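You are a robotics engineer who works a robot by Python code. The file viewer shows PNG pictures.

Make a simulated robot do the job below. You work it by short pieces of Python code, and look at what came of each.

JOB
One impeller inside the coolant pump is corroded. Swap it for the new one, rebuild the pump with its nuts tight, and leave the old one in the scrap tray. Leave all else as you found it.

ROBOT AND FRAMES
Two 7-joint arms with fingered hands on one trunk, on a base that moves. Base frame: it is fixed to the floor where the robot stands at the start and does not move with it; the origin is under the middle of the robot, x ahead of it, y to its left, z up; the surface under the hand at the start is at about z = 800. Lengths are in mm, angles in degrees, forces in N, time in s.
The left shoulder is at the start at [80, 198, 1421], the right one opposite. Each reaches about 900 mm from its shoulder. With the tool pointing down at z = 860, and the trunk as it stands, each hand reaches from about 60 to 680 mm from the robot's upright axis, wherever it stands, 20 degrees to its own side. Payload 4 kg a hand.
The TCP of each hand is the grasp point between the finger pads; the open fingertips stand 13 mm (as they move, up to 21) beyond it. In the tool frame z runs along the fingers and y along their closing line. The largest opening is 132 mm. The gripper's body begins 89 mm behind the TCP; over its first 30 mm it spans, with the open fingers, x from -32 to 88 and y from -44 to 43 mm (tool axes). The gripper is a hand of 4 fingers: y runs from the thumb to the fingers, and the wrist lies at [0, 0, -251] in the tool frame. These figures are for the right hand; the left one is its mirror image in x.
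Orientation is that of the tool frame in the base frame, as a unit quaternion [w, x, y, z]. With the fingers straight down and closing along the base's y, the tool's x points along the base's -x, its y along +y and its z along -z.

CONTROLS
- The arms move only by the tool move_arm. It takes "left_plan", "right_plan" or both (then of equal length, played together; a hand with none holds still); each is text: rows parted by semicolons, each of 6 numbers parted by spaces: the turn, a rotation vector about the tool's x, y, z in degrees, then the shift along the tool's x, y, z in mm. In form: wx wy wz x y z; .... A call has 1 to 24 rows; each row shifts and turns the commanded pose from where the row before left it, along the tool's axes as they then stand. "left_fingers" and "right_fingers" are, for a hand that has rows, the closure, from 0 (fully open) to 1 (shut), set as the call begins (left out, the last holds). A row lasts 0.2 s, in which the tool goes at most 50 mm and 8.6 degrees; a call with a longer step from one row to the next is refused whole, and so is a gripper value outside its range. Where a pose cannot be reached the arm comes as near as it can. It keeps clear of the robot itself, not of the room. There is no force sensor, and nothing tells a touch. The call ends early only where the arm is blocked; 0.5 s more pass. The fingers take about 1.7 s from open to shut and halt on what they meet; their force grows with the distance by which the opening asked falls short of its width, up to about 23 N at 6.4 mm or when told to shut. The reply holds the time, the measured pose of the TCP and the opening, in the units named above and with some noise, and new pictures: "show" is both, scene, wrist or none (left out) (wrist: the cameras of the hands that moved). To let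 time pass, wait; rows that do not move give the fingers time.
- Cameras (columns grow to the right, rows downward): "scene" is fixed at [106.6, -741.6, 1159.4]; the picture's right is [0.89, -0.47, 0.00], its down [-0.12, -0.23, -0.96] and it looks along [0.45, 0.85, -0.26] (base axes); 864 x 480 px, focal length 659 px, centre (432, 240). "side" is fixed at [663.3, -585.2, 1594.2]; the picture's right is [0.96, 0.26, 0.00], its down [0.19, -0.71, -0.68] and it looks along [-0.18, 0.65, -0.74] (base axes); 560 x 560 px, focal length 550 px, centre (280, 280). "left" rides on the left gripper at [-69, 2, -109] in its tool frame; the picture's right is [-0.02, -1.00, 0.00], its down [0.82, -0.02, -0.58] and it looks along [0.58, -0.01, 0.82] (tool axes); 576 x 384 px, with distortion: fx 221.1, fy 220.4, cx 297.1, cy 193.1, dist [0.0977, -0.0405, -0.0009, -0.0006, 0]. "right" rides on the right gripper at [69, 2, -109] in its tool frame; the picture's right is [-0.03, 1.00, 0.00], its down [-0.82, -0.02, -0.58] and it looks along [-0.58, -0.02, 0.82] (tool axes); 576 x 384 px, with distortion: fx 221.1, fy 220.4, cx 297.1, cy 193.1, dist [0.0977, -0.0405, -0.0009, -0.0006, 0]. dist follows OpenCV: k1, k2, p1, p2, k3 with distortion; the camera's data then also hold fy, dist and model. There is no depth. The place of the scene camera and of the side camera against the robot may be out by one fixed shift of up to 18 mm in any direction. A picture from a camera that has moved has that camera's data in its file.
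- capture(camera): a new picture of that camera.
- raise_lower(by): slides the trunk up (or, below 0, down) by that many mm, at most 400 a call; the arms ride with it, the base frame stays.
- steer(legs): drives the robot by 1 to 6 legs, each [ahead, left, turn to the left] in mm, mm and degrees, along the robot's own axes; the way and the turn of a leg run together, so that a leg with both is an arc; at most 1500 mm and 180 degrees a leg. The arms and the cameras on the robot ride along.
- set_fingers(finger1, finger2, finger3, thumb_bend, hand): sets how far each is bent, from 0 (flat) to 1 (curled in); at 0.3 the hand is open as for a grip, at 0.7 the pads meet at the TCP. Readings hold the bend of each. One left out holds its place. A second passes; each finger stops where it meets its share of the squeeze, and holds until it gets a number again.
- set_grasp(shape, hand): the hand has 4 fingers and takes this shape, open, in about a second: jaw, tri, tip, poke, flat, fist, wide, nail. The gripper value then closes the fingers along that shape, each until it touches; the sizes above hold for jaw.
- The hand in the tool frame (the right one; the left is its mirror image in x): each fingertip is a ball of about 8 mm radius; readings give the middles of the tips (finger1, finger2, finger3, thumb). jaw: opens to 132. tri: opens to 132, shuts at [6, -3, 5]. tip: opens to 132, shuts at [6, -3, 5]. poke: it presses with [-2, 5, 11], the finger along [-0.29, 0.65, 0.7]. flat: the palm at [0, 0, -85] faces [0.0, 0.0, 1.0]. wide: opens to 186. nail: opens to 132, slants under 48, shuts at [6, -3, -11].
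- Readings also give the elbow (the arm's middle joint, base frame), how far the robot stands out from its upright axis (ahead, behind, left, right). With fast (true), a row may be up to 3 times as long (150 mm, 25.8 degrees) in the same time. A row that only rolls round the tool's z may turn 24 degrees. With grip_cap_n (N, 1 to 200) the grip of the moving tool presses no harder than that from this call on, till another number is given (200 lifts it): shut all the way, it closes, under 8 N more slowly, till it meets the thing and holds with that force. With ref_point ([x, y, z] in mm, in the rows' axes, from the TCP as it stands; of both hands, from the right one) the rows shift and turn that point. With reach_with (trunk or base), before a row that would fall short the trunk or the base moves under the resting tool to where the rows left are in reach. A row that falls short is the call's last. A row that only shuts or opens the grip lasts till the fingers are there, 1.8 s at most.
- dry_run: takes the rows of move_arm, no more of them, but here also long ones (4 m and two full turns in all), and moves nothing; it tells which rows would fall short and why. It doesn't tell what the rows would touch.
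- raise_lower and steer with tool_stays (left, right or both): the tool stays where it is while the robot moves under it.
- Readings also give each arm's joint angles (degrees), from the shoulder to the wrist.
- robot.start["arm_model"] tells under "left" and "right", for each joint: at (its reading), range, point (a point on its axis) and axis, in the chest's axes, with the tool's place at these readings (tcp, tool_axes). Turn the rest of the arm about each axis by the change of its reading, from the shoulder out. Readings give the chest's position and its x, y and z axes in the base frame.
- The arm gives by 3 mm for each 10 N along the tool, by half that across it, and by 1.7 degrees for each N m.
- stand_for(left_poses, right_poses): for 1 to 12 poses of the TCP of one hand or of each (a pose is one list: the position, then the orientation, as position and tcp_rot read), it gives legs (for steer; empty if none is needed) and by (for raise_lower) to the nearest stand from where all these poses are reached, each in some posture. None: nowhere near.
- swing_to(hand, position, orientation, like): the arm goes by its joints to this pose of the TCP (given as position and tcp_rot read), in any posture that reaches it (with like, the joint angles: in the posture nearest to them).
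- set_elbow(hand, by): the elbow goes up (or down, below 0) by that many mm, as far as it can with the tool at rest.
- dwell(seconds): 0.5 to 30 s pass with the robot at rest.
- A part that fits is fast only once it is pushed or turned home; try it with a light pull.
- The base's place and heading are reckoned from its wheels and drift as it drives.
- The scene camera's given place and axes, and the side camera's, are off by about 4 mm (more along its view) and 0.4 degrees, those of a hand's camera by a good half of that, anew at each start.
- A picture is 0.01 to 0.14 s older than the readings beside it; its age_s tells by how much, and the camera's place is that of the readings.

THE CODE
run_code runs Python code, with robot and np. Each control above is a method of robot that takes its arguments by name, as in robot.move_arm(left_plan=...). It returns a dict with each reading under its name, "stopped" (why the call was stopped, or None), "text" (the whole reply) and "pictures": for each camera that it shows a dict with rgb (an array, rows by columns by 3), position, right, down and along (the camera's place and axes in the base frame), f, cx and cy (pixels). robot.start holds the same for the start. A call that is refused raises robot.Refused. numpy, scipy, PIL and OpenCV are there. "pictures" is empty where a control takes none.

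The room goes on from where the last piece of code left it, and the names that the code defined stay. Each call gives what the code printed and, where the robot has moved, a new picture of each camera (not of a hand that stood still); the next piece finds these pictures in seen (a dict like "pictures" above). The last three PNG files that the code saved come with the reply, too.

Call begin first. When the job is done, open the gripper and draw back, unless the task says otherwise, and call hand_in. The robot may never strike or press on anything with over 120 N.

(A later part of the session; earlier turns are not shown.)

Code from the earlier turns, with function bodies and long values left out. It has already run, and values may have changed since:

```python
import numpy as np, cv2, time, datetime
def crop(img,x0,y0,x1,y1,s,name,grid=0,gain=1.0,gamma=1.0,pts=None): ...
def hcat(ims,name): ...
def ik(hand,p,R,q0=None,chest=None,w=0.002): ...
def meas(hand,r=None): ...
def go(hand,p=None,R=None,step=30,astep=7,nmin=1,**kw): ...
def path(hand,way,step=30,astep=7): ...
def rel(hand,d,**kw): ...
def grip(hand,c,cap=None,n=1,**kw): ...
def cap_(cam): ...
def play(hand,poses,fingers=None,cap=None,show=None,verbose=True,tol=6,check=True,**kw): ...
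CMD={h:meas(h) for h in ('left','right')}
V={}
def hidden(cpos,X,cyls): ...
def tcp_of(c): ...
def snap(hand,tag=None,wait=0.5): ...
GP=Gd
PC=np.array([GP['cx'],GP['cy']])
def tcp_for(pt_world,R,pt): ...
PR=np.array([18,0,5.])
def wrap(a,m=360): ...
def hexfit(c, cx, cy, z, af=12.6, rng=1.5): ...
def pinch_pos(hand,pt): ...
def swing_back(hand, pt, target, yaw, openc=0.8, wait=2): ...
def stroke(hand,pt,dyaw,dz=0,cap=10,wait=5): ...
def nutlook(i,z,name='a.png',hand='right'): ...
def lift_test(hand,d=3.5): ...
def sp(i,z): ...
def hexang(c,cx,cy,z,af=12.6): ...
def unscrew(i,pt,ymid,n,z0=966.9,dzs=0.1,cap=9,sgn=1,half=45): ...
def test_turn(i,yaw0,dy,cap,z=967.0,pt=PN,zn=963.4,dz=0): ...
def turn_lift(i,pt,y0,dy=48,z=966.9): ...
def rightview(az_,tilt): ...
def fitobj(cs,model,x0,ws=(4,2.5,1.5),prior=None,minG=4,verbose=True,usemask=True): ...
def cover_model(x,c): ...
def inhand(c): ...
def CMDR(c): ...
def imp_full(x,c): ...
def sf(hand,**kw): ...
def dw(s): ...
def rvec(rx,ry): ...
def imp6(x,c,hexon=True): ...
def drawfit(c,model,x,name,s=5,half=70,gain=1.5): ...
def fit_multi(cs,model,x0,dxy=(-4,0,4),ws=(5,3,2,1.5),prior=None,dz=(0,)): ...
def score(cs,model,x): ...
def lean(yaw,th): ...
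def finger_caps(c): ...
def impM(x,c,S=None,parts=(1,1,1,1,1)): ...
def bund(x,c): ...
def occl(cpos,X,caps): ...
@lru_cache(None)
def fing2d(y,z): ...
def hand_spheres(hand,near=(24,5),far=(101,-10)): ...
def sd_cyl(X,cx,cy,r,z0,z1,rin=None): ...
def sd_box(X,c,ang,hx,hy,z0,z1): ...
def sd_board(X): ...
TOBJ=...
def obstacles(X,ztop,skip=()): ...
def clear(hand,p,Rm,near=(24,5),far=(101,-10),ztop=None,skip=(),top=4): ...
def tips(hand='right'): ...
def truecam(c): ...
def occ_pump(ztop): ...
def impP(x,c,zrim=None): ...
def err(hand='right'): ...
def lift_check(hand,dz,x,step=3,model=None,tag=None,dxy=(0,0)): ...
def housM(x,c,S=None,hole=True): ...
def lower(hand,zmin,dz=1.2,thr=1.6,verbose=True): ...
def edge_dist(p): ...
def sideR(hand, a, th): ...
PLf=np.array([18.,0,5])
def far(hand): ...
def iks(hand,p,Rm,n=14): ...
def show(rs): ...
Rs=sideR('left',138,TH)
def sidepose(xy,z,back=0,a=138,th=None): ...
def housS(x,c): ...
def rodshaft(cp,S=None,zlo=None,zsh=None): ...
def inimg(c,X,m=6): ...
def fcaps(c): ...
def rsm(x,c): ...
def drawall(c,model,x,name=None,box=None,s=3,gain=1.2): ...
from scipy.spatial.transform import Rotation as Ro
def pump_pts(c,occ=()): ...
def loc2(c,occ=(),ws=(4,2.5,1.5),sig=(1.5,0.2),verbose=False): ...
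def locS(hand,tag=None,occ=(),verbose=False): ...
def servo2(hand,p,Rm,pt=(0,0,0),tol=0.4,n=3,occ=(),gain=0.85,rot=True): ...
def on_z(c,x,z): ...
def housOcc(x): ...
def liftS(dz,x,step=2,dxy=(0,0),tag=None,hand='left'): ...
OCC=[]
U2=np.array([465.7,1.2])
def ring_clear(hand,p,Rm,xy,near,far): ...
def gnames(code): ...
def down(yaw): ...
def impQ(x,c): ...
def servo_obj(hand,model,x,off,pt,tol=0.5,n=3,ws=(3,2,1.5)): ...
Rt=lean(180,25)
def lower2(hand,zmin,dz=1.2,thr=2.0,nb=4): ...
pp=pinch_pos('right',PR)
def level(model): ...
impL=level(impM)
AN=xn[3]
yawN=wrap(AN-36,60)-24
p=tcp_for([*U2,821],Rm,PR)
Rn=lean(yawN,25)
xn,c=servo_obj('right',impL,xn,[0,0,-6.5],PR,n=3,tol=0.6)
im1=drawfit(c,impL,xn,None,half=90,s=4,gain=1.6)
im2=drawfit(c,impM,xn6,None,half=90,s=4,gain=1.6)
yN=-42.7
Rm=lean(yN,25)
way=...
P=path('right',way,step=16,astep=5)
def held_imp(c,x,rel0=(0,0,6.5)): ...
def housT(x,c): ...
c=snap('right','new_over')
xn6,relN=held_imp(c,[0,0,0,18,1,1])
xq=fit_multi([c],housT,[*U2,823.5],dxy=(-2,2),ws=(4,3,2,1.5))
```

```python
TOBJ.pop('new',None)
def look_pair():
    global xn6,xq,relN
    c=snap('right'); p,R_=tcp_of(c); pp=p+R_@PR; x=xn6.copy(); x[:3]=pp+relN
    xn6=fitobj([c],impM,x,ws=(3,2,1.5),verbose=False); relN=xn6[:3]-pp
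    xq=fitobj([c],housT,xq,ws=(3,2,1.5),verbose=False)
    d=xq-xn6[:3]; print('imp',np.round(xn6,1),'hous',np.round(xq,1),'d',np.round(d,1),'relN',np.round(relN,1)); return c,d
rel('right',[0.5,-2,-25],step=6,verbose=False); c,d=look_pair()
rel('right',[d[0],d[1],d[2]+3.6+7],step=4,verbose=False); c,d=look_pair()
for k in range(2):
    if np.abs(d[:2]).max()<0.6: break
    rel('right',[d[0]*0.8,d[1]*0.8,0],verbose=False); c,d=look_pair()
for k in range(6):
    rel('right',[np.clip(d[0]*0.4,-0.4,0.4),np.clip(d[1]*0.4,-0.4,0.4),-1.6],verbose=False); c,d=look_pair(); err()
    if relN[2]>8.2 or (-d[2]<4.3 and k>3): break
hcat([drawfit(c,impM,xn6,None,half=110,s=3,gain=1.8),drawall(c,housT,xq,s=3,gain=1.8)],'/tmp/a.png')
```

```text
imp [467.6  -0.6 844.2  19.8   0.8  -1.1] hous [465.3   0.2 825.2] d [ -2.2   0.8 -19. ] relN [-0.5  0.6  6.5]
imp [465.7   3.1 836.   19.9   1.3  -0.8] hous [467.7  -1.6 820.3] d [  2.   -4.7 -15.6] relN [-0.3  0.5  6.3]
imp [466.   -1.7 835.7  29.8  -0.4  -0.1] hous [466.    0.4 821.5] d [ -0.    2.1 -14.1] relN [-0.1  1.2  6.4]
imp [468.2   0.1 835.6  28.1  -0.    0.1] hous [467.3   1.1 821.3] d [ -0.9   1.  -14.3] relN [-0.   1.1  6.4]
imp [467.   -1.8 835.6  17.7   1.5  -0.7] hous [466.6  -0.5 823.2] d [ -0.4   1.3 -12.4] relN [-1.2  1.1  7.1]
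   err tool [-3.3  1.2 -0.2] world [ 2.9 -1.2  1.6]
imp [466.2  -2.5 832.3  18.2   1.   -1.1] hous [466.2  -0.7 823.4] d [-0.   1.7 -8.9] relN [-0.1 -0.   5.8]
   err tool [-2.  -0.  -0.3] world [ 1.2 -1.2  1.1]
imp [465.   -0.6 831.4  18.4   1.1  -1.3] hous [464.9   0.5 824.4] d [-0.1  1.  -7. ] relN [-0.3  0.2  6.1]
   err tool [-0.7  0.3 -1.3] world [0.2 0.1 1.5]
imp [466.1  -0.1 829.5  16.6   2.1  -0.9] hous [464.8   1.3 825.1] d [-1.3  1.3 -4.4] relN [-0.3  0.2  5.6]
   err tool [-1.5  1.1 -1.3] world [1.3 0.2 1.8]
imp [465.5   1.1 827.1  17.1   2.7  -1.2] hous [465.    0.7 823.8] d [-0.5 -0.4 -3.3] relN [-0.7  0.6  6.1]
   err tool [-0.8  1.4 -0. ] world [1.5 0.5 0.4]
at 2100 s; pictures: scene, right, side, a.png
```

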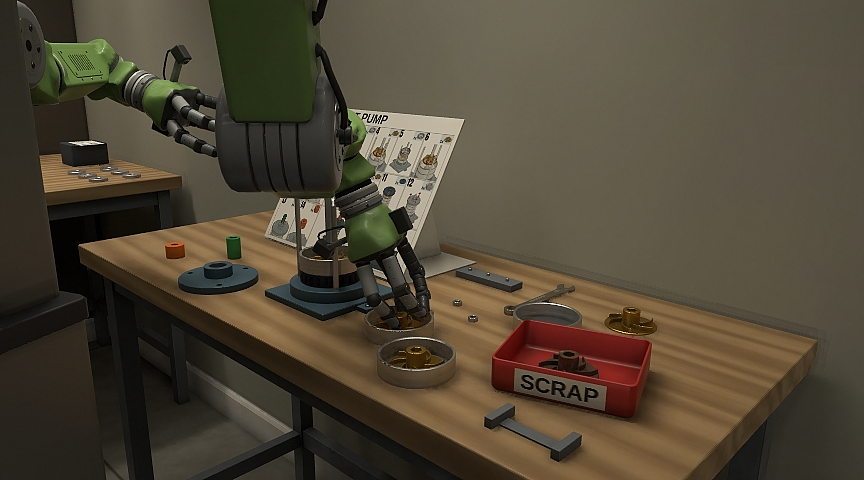

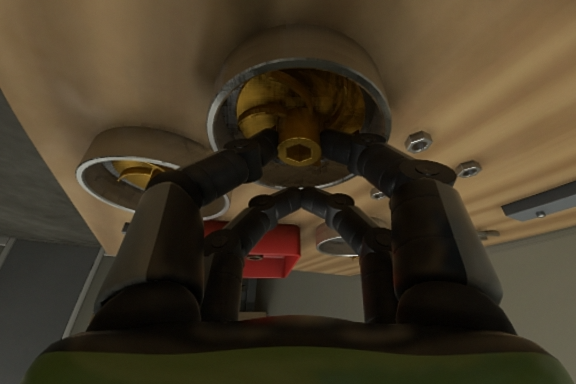

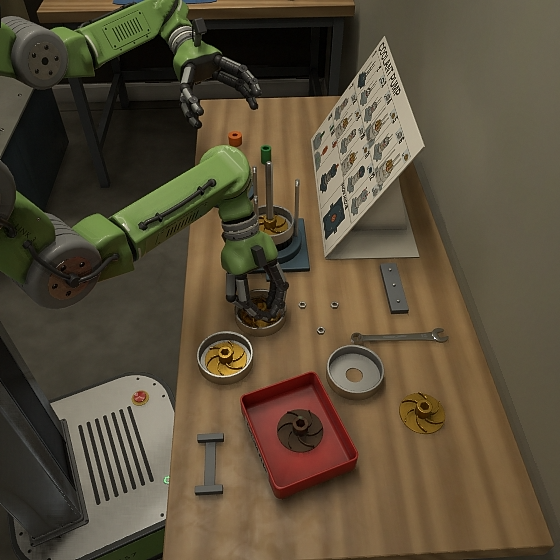

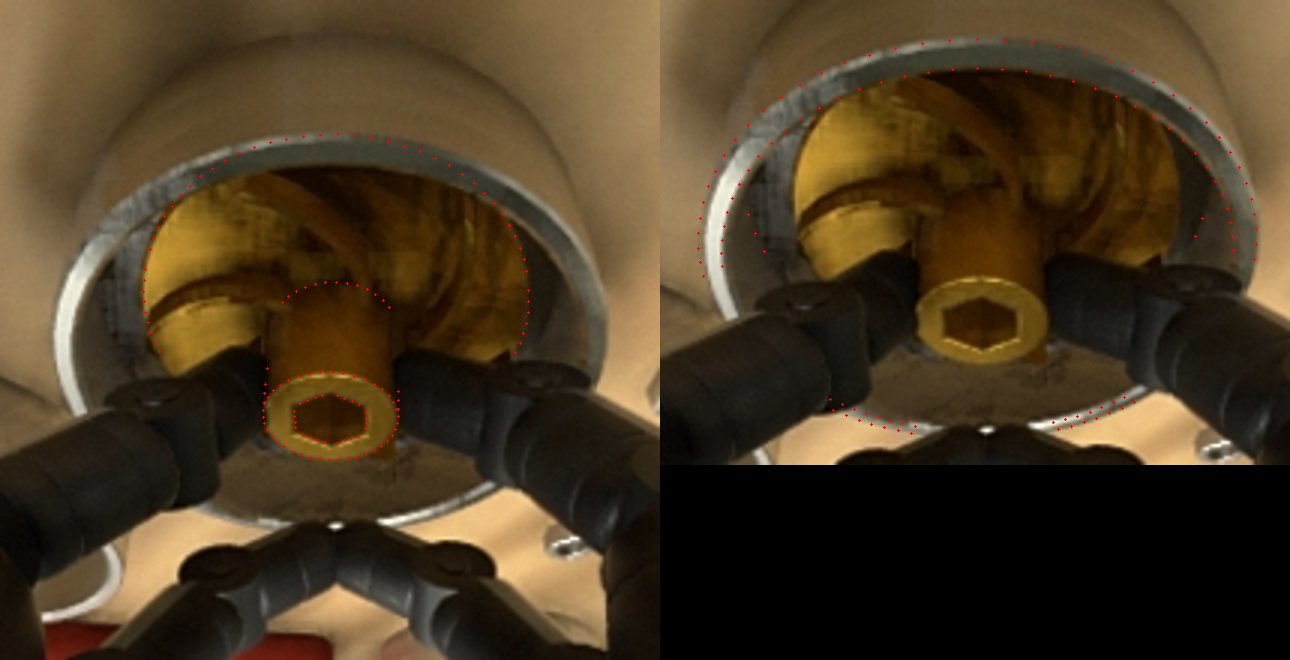

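```python
rel('right',[0,0,-1.2],verbose=False); err()
grip('right',0.76,n=5); tips()
rel('right',[0,0,20],step=5); rel('right',[0,0,20],step=8)
c=snap('right','new_in'); U2=np.array([465.3,0.6])
xn=fit_multi([c],level(impQ),[*U2,827,18],dxy=(-1.5,1.5),ws=(3,2,1.5)); xq=fit_multi([c],level(housS),[*U2,823.5,0],dxy=(-1.5,1.5),ws=(3,2,1.5))
drawfit(c,level(impQ),xn,'/tmp/a.png',half=90,s=4,gain=1.6)
way=[(tcp_for([520,10,920],Rm,PR),Rm),(np.array([620,-30,1000.]),down(-10)),(np.array([650,-60,1050.]),down(18))]
play('right',path('right',way,step=25,astep=6),tol=12,fingers=0.3)
way=[sidepose(PC,1050,60),sidepose(PC,1050),sidepose((445,90),1050),sidepose(U2+[0,-25],1045),sidepose(U2+[0,-20],930),sidepose(U2,860)]
P=path('left',way,step=25,astep=4)
print(min([clear('left',p,R_,near=(61,5),far=(61,5),skip=('u2',),top=1)[0] for p,R_ in P]))
play('left',P,tol=10)
c=snap('left','u2_b'); xq=fit_multi([c],level(housS),[*U2,824.3,0],dxy=(-1.5,1.5),ws=(3,2,1.5)); U2=xq[:2].copy()
xn=fit_multi([c],level(impQ),[*U2,828,18],dxy=(-1.5,1.5),ws=(3,2,1.5))
drawfit(c,level(impQ),xn,'/tmp/b.png',half=70,s=5,gain=1.2)
```

```text
err tool [-1.2  1.5 -0.9] world [1.5 0.6 1.3]
right t=2102.1 p [476.8  -9.5 832.7] yaw -42.8 z-ax [0.312, -0.286, -0.906] err [1.74 0.25 1.18] [ 0.08 -0.09 -0.05] open 31.3 q [-23, -14, 23, 80, 116, 118, 154] 
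[[18.7, 24.0, 4.2], [-18.1, 23.5, 5.4], [-17.8, -23.8, 4.8], [19.3, -23.5, 4.9]] [0.6, 0.61, 0.6, 0.61]
right t=2103.2 p [476.5  -9.6 852.7] yaw -42.8 z-ax [0.312, -0.284, -0.907] err [1.44 0.15 1.18] [ 0.18 -0.13 -0.03] open 31.3 q [-23, -16, 26, 82, 113, 122, 151] 
right t=2104.2 p [476.3  -9.9 873.4] yaw -42.8 z-ax [0.312, -0.284, -0.907] err [ 1.24 -0.15  1.88] [ 0.18 -0.13 -0.03] open 31.3 q [-23, -17, 30, 84, 110, 127, 146] 
best 2729.6 [467.36   0.5  825.52  14.46]
best 3231.6 [466.44  -0.04 823.09   0.  ]
right t=2108.3 p [ 652.3  -60.5 1052.5] yaw 18.2 z-ax [0.004, 0.003, -1.0] err [ 2.3 -0.5  2.5] [ 0.15 -0.21  0.19] open 92.0 q [17, -7, 69, 53, 118, 150, 33] 
(21.0, 'rod2', 'palm')
left t=2113.6 p [468.6  -3.2 879. ] yaw -41.9 z-ax [0.689, -0.622, -0.371] err [ 1.73 -2.39  0.44] [-0.26 -0.06 -0.01] open 106.6 q [-25, -16, 32, 55, 94, -62, 8] 
best 4260.0 [465.37   0.53 824.01   0.  ]
best 3411.6 [465.17   1.93 828.59  16.09]
at 2114 s; pictures: scene, right, left, side, a.png, b.png
```

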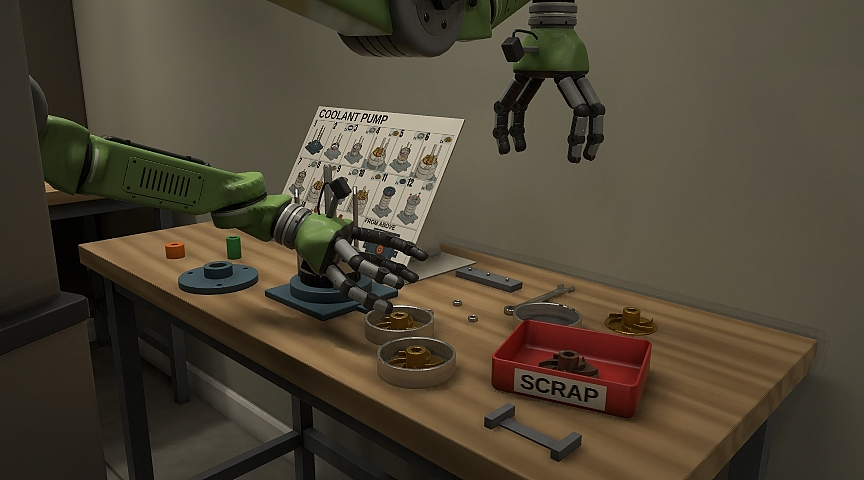

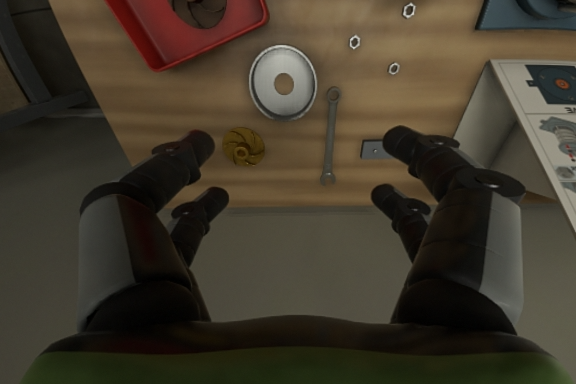

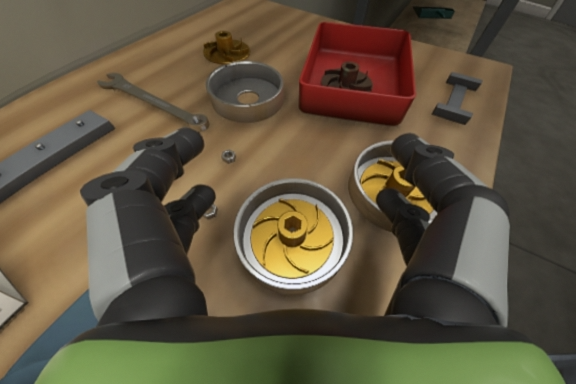

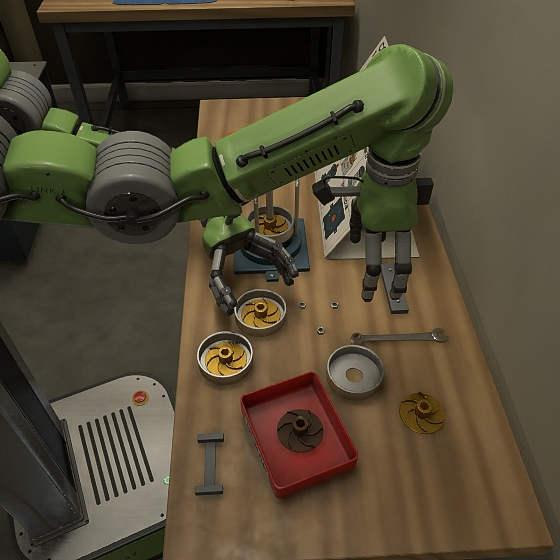

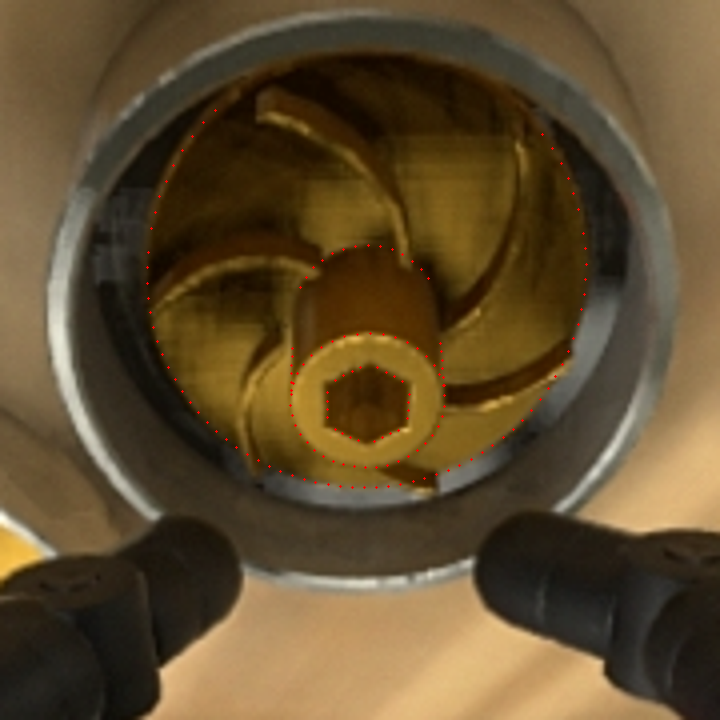

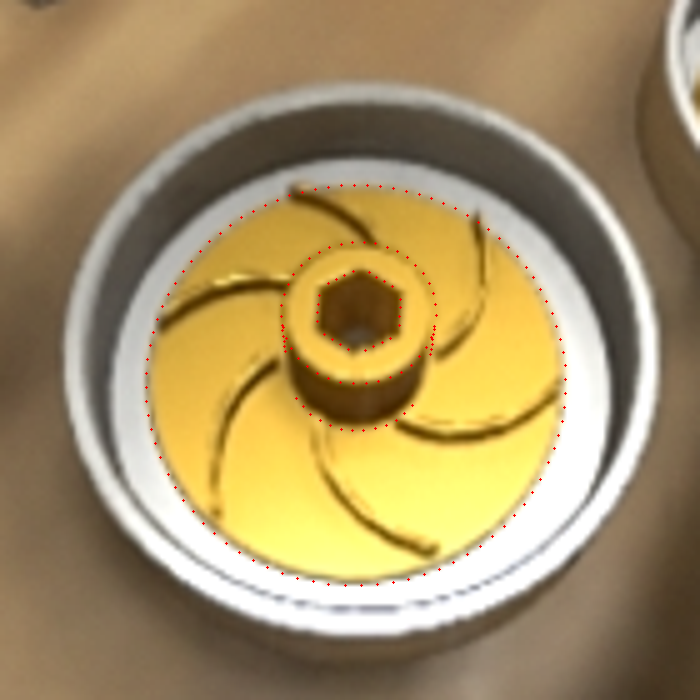

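```python
for k,xy in(('u2_table',(465.6,1.5)),('u3_table',(434.9,-109.9))):
    U2s=U2.copy(); U2=np.array(xy); fit_multi([V[k]],level(impQ),[*xy,828,18],dxy=(0,),ws=(3,2,1.5)); U2=U2s
housL=level(housS)
p,R136=sidepose(U2,835,a=136)
go('left',p,R136,step=8)
xq,c=servo_obj('left',housL,xq,[0,0,2],PLf,n=1)
rel('left',[0,0,-11],step=4)
xq,c=servo_obj('left',housL,xq,[0,0,-11.5],PLf,n=3,tol=0.5); err('left')
grip('left',0.62,cap=20,n=10); tips('left'); err('left')
dw(1); tips('left')
c=snap('left'); print(fitobj([c],housS,[*xq[:3],0,0,0],ws=(3,2,1.5))[:3]-pinch_pos('left',PLf))
cs=cap_('scene'); crop(cs['rgb'],320,250,470,370,6,'/tmp/b.png',gain=1.3)
```

```text
best 3380.8 [465.59   1.52 827.13  16.91]
best 3062.6 [ 434.48 -108.6   828.28   16.81]
left t=2115.2 p [469.2  -3.6 853.3] yaw -43.7 z-ax [0.668, -0.644, -0.372] err [ 2.32 -2.66 -0.26] [-0.3   0.09  0.16] open 106.6 q [-24, -10, 27, 49, 97, -64, 2] 
  obj [465.2   0.2 824.4   0. ] e [-2.34  2.57 -8.56]
  obj [465.5   0.9 824.7   0. ] e [ 0.08 -0.47 -0.54]
left t=2118.0 p [465.9  -0.9 835.6] yaw -43.5 z-ax [0.67, -0.642, -0.372] err [ 1.36 -2.53  1.59] [-0.27  0.08  0.31] open 106.6 q [-23, -7, 23, 46, 100, -64, -3] 
  obj [465.4   0.8 825.5   0. ] e [ 1.06  0.25 -3.24]
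  obj [464.9   2.  823.3   0. ] e [-0.5  -0.61  0.17]
  obj [463.9   1.2 824.2   0. ] e [ 0.18  0.52 -0.16]
  obj [464.3   1.4 825.    0. ] e [ 0.03 -0.08  0.57]
   err tool [-1.2 -0.9  1.1] world [ 0.5 -1.7  0.7]
left t=2125.7 p [466.    0.1 831.4] yaw -43.5 z-ax [0.671, -0.64, -0.374] err [ 0.67 -1.7   0.63] [-0.16  0.1   0.4 ] open 62.7 q [-23, -6, 22, 45, 100, -63, -4] 
[[-18.5, 31.8, 4.7], [18.1, 50.9, 5.2], [17.4, -50.9, 5.2], [-18.1, -33.4, 5.2]] [0.55, 0.44, 0.44, 0.55]
   err tool [-1.2 -0.8  1.3] world [ 0.7 -1.7  0.6]
[[-18.5, 31.8, 4.7], [18.1, 50.9, 5.2], [17.4, -50.9, 5.2], [-18.1, -33.4, 5.2]] [0.55, 0.44, 0.44, 0.55]
fit [465.25   1.13 822.95   0.    -1.7   -0.45] n [118] cost/pt 1.41
[ 0.81 -0.38 10.11]
at 2129 s; pictures: scene, left, side, b.png
```

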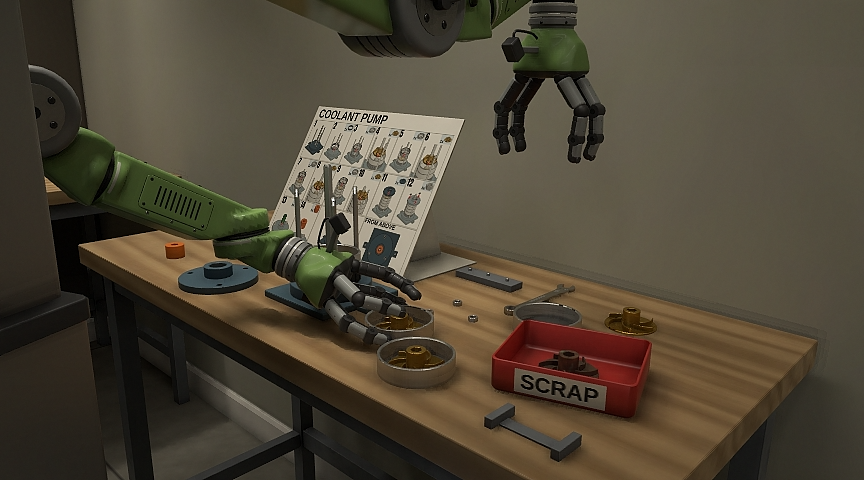

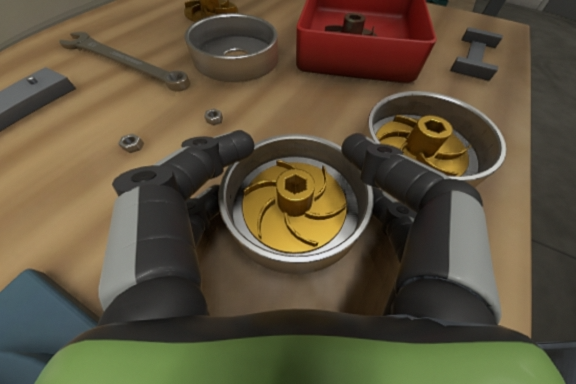

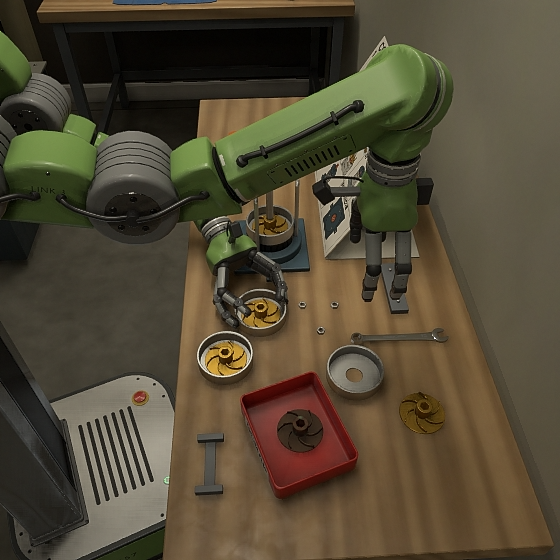

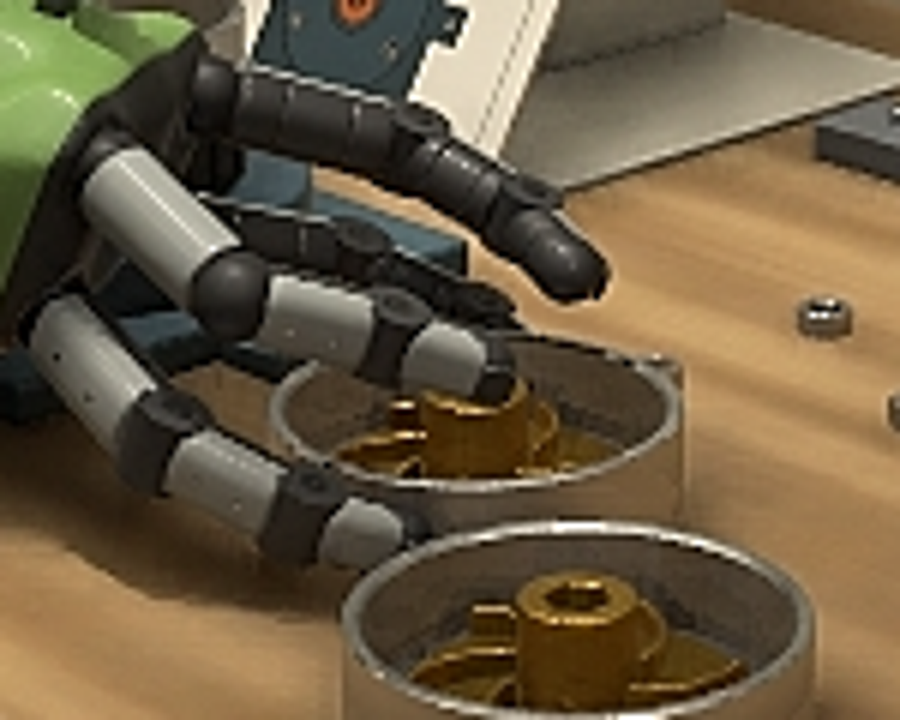

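```python
def impU(x,c):
    X,T,v=impM(x,c); cp=c['position']; zr=x[2]-4.2; t=(zr-X[:,2])/(cp[2]-X[:,2]); q=X+(cp-X)*t[:,None]
    return X,T,v&((X[:,2]>zr)|(np.hypot(q[:,0]-x[0],q[:,1]-x[1])<39.5))
def unit_fit(c,relI=(0,0,15.),relH=(0,0,10.5),ang=17,verbose=True,onshaft=False):
    global OCC
    p,R_=tcp_of(c); pp=p+R_@PLf
    OCC=[(PC[0],PC[1],7.5,pp[2]+15,1009)] if onshaft and pp[2]+15<1009 else []
    if pp[2]<985 and onshaft: OCC=OCC+occ_pump(900)[1:]
    xi_=fitobj([c],impU,[*(pp+relI),ang,0,0],ws=(4,3,2,1.5),verbose=False)
    xh_=fitobj([c],housS,[*(pp+relH),0,0,0],ws=(3,2,1.5),verbose=False)
    if verbose: print('pinch',np.round(pp,1),'| I',np.round(xi_,1),'rel',np.round(xi_[:3]-pp,1),'| H',np.round(xh_[[0,1,2,4,5]],1),'rel',np.round(xh_[:3]-pp,1))
    return xi_,xh_,pp
for k in('u3_up0','u3_up1','u3_up2','u3_up3','u3_free'): unit_fit(V[k],relI=(0,0,14),relH=(0,0,8.5),onshaft=True)
print('table'); c=snap('left','u2n_tab'); unit_fit(c)
rel('left',[0,-2,30],step=4); tips('left')
c=snap('left','u2n_up'); xi_,xh_,pp=unit_fit(c)
hcat([drawfit(c,impU,xi_,None,half=90,s=4,gain=1.1),drawfit(V['u3_up2'],impU,unit_fit(V['u3_up2'],relI=(0,0,14),verbose=False)[0],None,half=90,s=4,gain=1.1)],'/tmp/a.png')
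cs=cap_('scene'); crop(cs['rgb'],320,250,470,370,6,'/tmp/b.png',gain=1.3)
```

```text
pinch [434.4 180.9 975. ] | I [435.  181.3 989.1   3.9   0.4   0.5] rel [ 0.6  0.4 14. ] | H [434.5 180.6 983.3  -1.   -1.3] rel [ 0.1 -0.3  8.3]
pinch [434.1 180.8 991.4] | I [ 435.1  181.7 1005.3   14.7    0.4    0.2] rel [ 0.9  0.9 14. ] | H [434.2 180.5 999.7  -1.   -1.3] rel [ 0.1 -0.3  8.3]
pinch [ 433.9  180.5 1005.8] | I [ 434.7  181.4 1019.9   16.8    0.6    0.1] rel [ 0.8  0.9 14.1] | H [ 434.   180.2 1014.    -1.1   -1.4] rel [ 0.1 -0.3  8.2]
pinch [ 434.   179.9 1021.1] | I [ 434.4  180.9 1034.9   17.2    0.5    0. ] rel [ 0.4  1.  13.9] | H [ 434.1  179.6 1029.4   -1.    -1.4] rel [ 0.1 -0.3  8.3]
pinch [ 434.4  180.1 1040.9] | I [ 434.9  181.1 1054.6   17.3    0.5    0.1] rel [ 0.4  1.  13.8] | H [ 434.6  179.8 1049.    -1.    -1.4] rel [ 0.2 -0.4  8.1]
table
pinch [464.4   1.5 812.8] | I [465.9   1.3 827.1  15.    0.2  -0. ] rel [ 1.5 -0.2 14.3] | H [465.3   1.4 823.4  -1.6   0. ] rel [ 0.9 -0.1 10.6]
left t=2136.0 p [466.   -2.6 857. ] yaw -43.6 z-ax [0.668, -0.642, -0.375] err [ 0.67 -2.4  -3.77] [-0.15  0.2   0.23] open 62.7 q [-24, -12, 28, 50, 96, -64, 4] 
[[-18.5, 31.8, 4.7], [18.1, 50.9, 5.2], [17.4, -50.9, 5.2], [-18.1, -33.4, 5.2]] [0.55, 0.44, 0.44, 0.55]
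pinch [464.8  -0.8 838.8] | I [466.5  -1.1 852.7  15.7   0.5   0.5] rel [ 1.7 -0.3 13.9] | H [465.6  -1.4 848.5  -1.1  -0.5] rel [ 0.8 -0.6  9.7]
at 2139 s; pictures: scene, left, side, a.png, b.png
```

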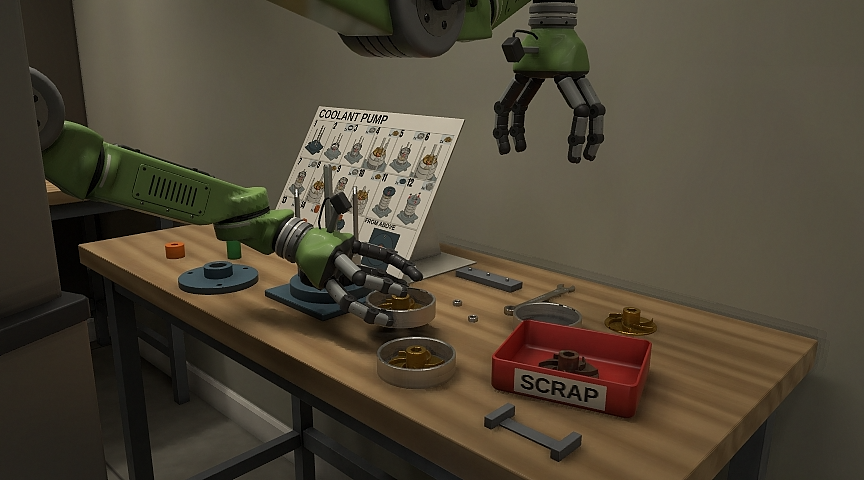

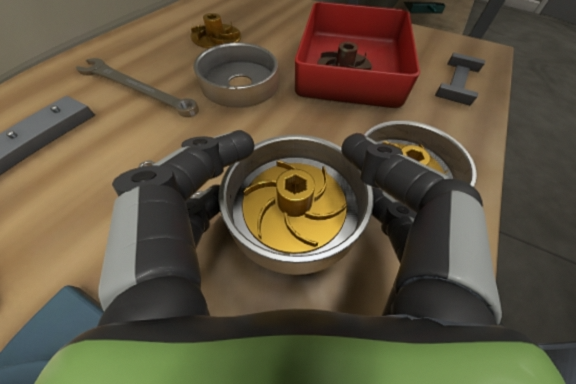

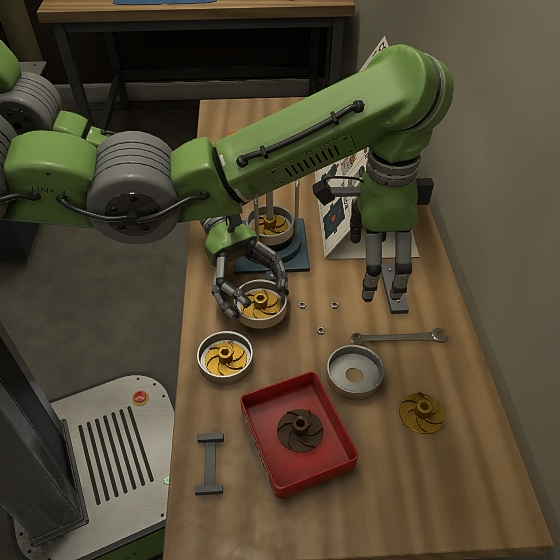

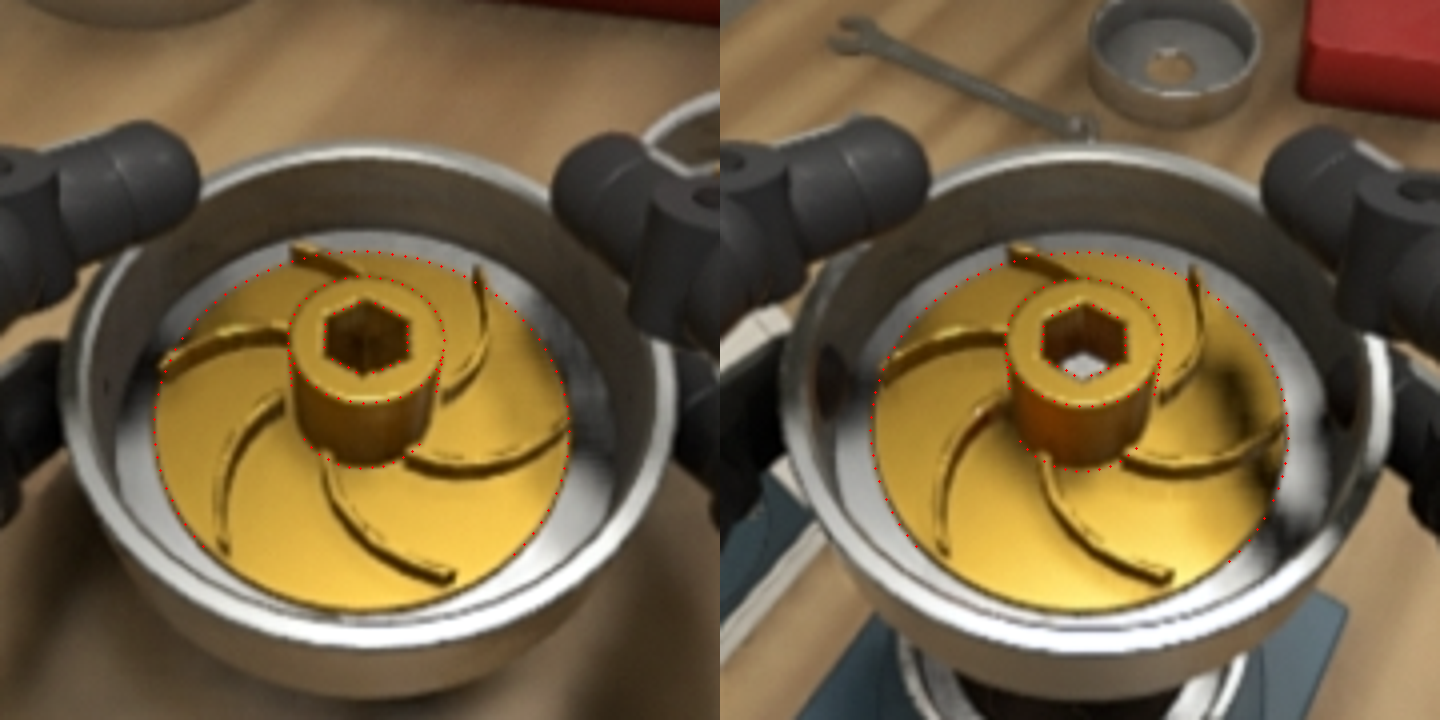

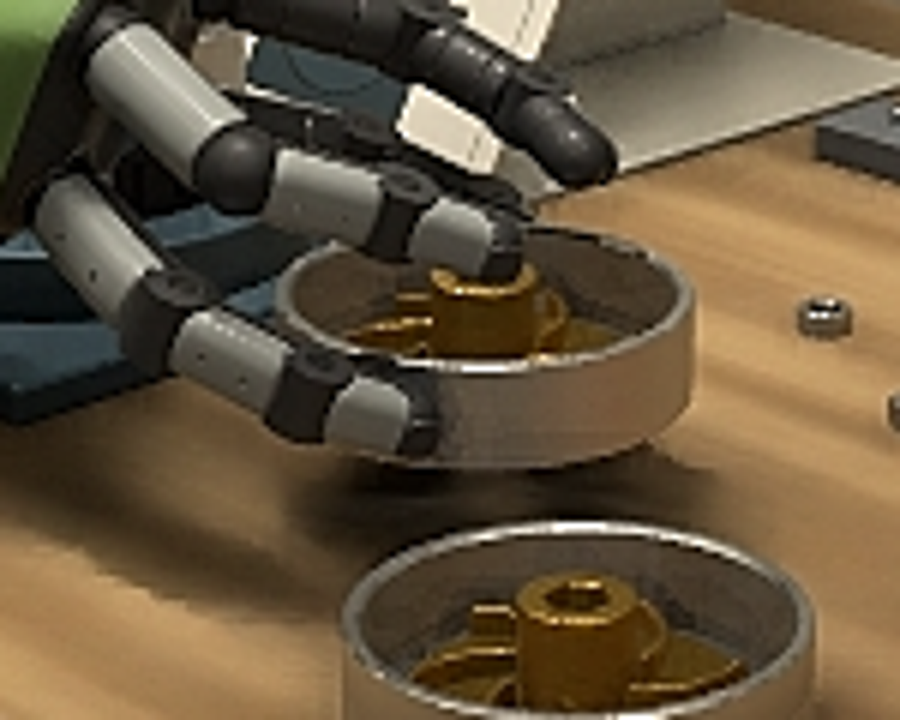

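```python
TOBJ.pop('u2',None)
way=[sidepose(U2+[0,-20],930),sidepose(U2+[0,-25],1040),sidepose((445,90),1045),sidepose(PC,1042)]
P=path('left',way,step=14,astep=3)
play('left',P,tol=10)
TI=np.array([434.9,181.3])
ST={}
def unit_look(tag=None,onshaft=True,verbose=True):
    pp0=pinch_pos('left',PLf)
    c=locS('left',tag,occ=[(pp0[0],pp0[1],49,pp0[2]-15,pp0[2]+11)])
    xi_,xh_,pp=unit_fit(c,relI=ST['relI'],relH=ST['relH'],ang=17,onshaft=onshaft,verbose=verbose)
    ST.update(relI=xi_[:3]-pp,relH=xh_[:3]-pp,xi=xi_,xh=xh_,pp=pp,c=c); return xi_,xh_,pp
ST.update(relI=np.array([1.7,-0.3,13.9]),relH=np.array([0.8,-0.6,9.7]))
GP['ztop']=873.3
def centre_imp(zt,tol=0.4,n=4):
    for k in range(n+1):
        xi_,xh_,pp=unit_look(); e=np.r_[TI-xi_[:2],zt-xi_[2]]
        if (np.abs(e[:2]).max()<tol and abs(e[2])<1.2) or k==n: return
        rel('left',e*(0.8 if np.abs(e).max()<3 else 1),step=4,verbose=False)
centre_imp(1048,n=1); centre_imp(1037.5)
print(ST['c']['dx'],ST['c']['npts'],np.round(np.degrees(Ro.from_matrix(Rs@ST['c']['true'][1].T).as_rotvec()),2))
drawfit(ST['c'],impU,ST['xi'],'/tmp/a.png',half=110,s=4,gain=1.1)
cs=cap_('scene'); crop(cs['rgb'],270,110,390,220,7,'/tmp/b.png',gain=1.3)
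```

```text
left t=2148.8 p [ 437.2  179.  1060.5] yaw -41.8 z-ax [0.691, -0.621, -0.369] err [ 0.38 -0.7  -0.06] [-0.36 -0.13  0.1 ] open 62.7 q [5, -22, 57, 62, 103, -108, 43] 
pinch [ 436.3  178.4 1039.9] | I [ 437.7  178.3 1054.1   17.1    1.     0.9] rel [ 1.4 -0.1 14.2] | H [ 437.5  178.4 1050.4   -0.6    1.2] rel [ 1.2 -0.  10.5]
pinch [ 433.1  182.6 1033.8] | I [ 434.3  182.6 1048.3   17.3    1.1    0.8] rel [ 1.2  0.  14.5] | H [ 434.2  182.6 1044.3   -0.6    1.1] rel [ 1.2 -0.  10.4]
pinch [ 433.1  182.7 1034. ] | I [ 434.3  182.6 1048.4   17.4    1.     0.8] rel [ 1.2 -0.  14.4] | H [ 434.2  182.6 1044.5   -0.5    1.1] rel [ 1.2 -0.  10.5]
pinch [ 433.3  181.1 1022.5] | I [ 434.6  181.  1036.7   17.2    1.     0.8] rel [ 1.3 -0.1 14.2] | H [ 434.4  181.1 1033.1   -0.5    1.1] rel [ 1.1 -0.  10.6]
[ 0.39  0.43 -1.11  0.18 -0.08  0.01] 48 [ 0.14  0.22 -0.27]
at 2161 s; pictures: scene, left, side, a.png, b.png
```

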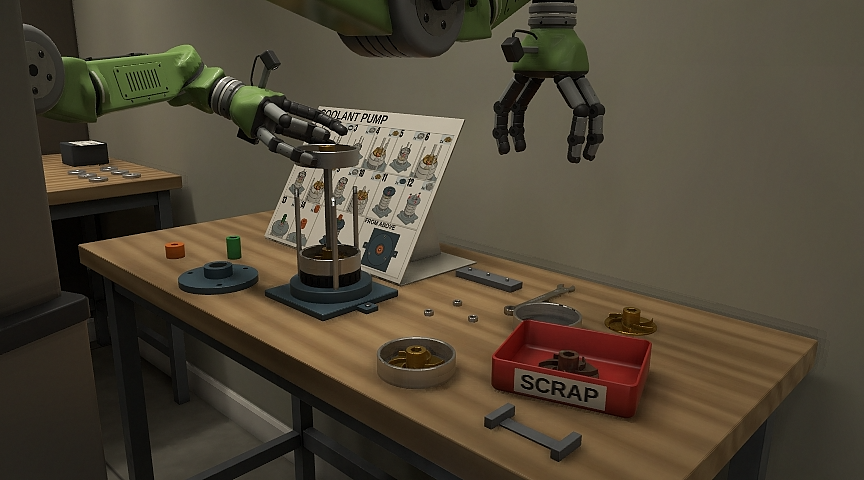

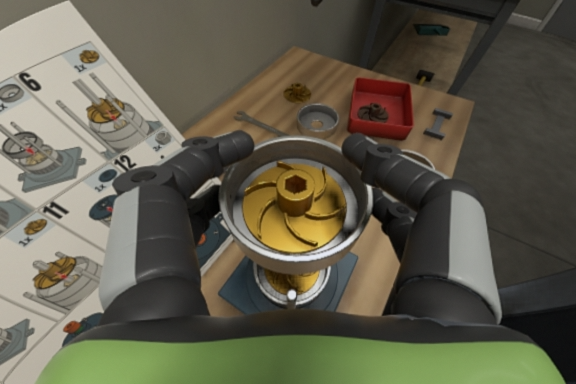

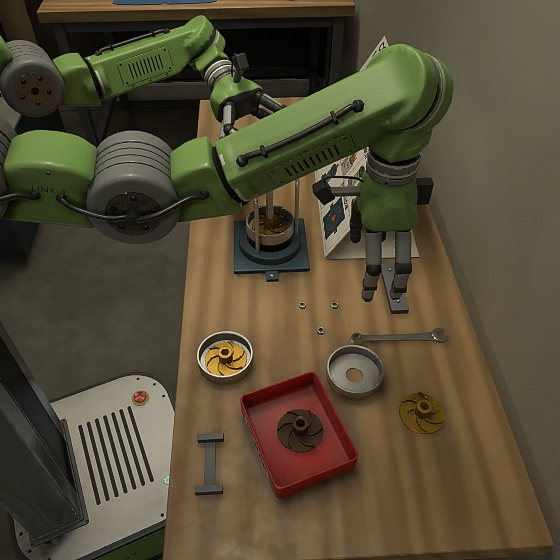

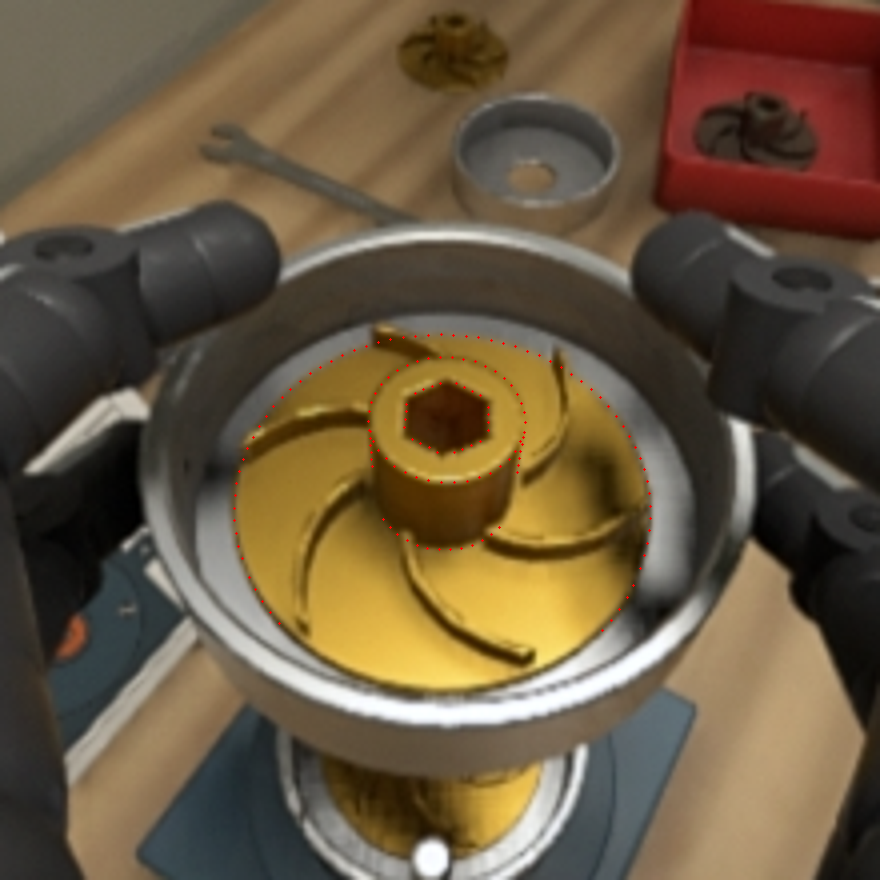

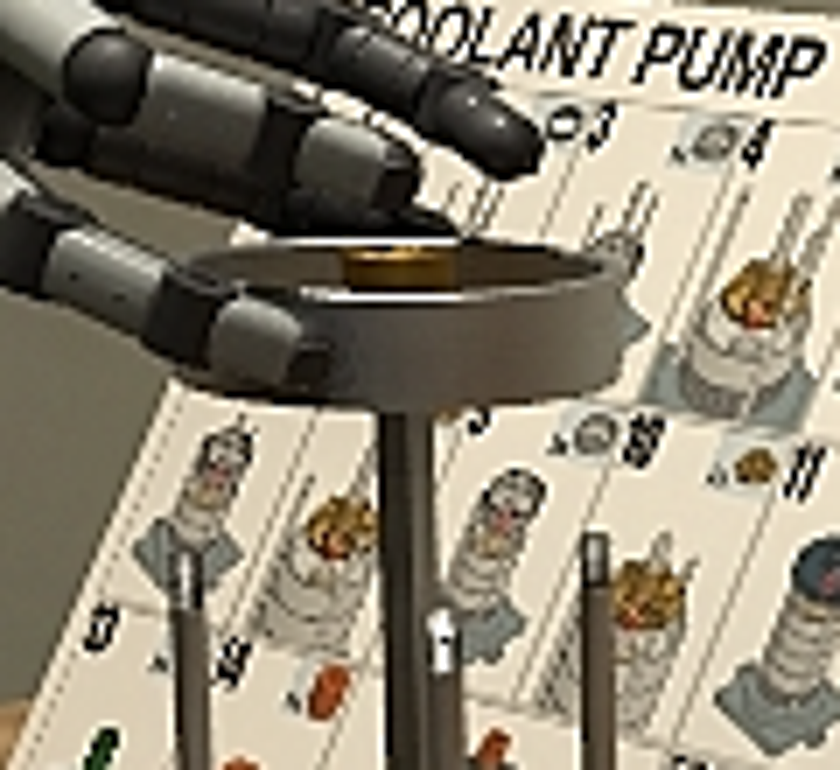

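```python
def descend_unit(zend,dz,target='I',maxrel=1.6):
    r0=ST['relI'][2]; rh0=ST['relH'][2]
    while ST['pp'][2]>zend+0.8:
        e=(TI-ST['xi'][:2]) if target=='I' else (TH_-ST['xh'][:2])
        d=np.clip(e*0.6,-0.8,0.8)
        rel('left',[d[0],d[1],-min(dz,ST['pp'][2]-zend)],step=3 if dz<8 else 4,verbose=False)
        xi_,xh_,pp=unit_look()
        lag=meas('left')[0][2]-CMD['left'][0][2]
        if ST['relI'][2]>r0+maxrel or ST['relH'][2]>rh0+maxrel+0.5 or np.hypot(*xi_[4:6])>4: print('RIDING UP? lag',lag); return False
    return True
TH_=np.array([435.0,181.0])
ok=descend_unit(1007,3); print(ok)
drawfit(ST['c'],impU,ST['xi'],'/tmp/a.png',half=110,s=4,gain=1.1)
cs=cap_('scene'); crop(cs['rgb'],270,110,390,220,7,'/tmp/b.png',gain=1.3)
```

```text
pinch [ 433.5  181.2 1019.9] | I [ 434.9  181.  1034.    16.9    0.9    0.8] rel [ 1.4 -0.2 14.1] | H [ 434.6  181.2 1030.4   -0.5    1.2] rel [ 1.2  0.  10.6]
pinch [ 433.6  181.1 1016.7] | I [ 434.8  181.1 1031.1   17.1    1.     0.9] rel [ 1.3 -0.1 14.4] | H [ 434.7  181.1 1027.2   -0.5    1.1] rel [ 1.2 -0.  10.5]
pinch [ 433.6  180.9 1013.9] | I [ 435.   180.7 1028.1   17.2    1.     0.8] rel [ 1.4 -0.1 14.2] | H [ 434.8  180.9 1024.4   -0.5    1.2] rel [ 1.2  0.  10.5]
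pinch [ 433.5  182.  1010.8] | I [ 435.3  180.8 1024.7   17.8    0.9    0.8] rel [ 1.8 -1.2 13.9] | H [ 434.6  181.9 1021.1   -0.7    0.8] rel [ 1.2 -0.1 10.3]
pinch [ 433.5  181.9 1008.1] | I [ 435.5  180.5 1021.5   18.4    1.     0.8] rel [ 2.  -1.4 13.5] | H [ 434.7  181.7 1018.1   -0.7    0.8] rel [ 1.2 -0.2 10. ]
pinch [ 433.5  181.8 1007.1] | I [ 435.2  180.5 1020.9   19.4    1.2    0.8] rel [ 1.7 -1.3 13.8] | H [ 434.8  181.7 1017.1   -0.7    0.9] rel [ 1.2 -0.2 10. ]
True
at 2184 s; pictures: scene, left, side, a.png, b.png
```

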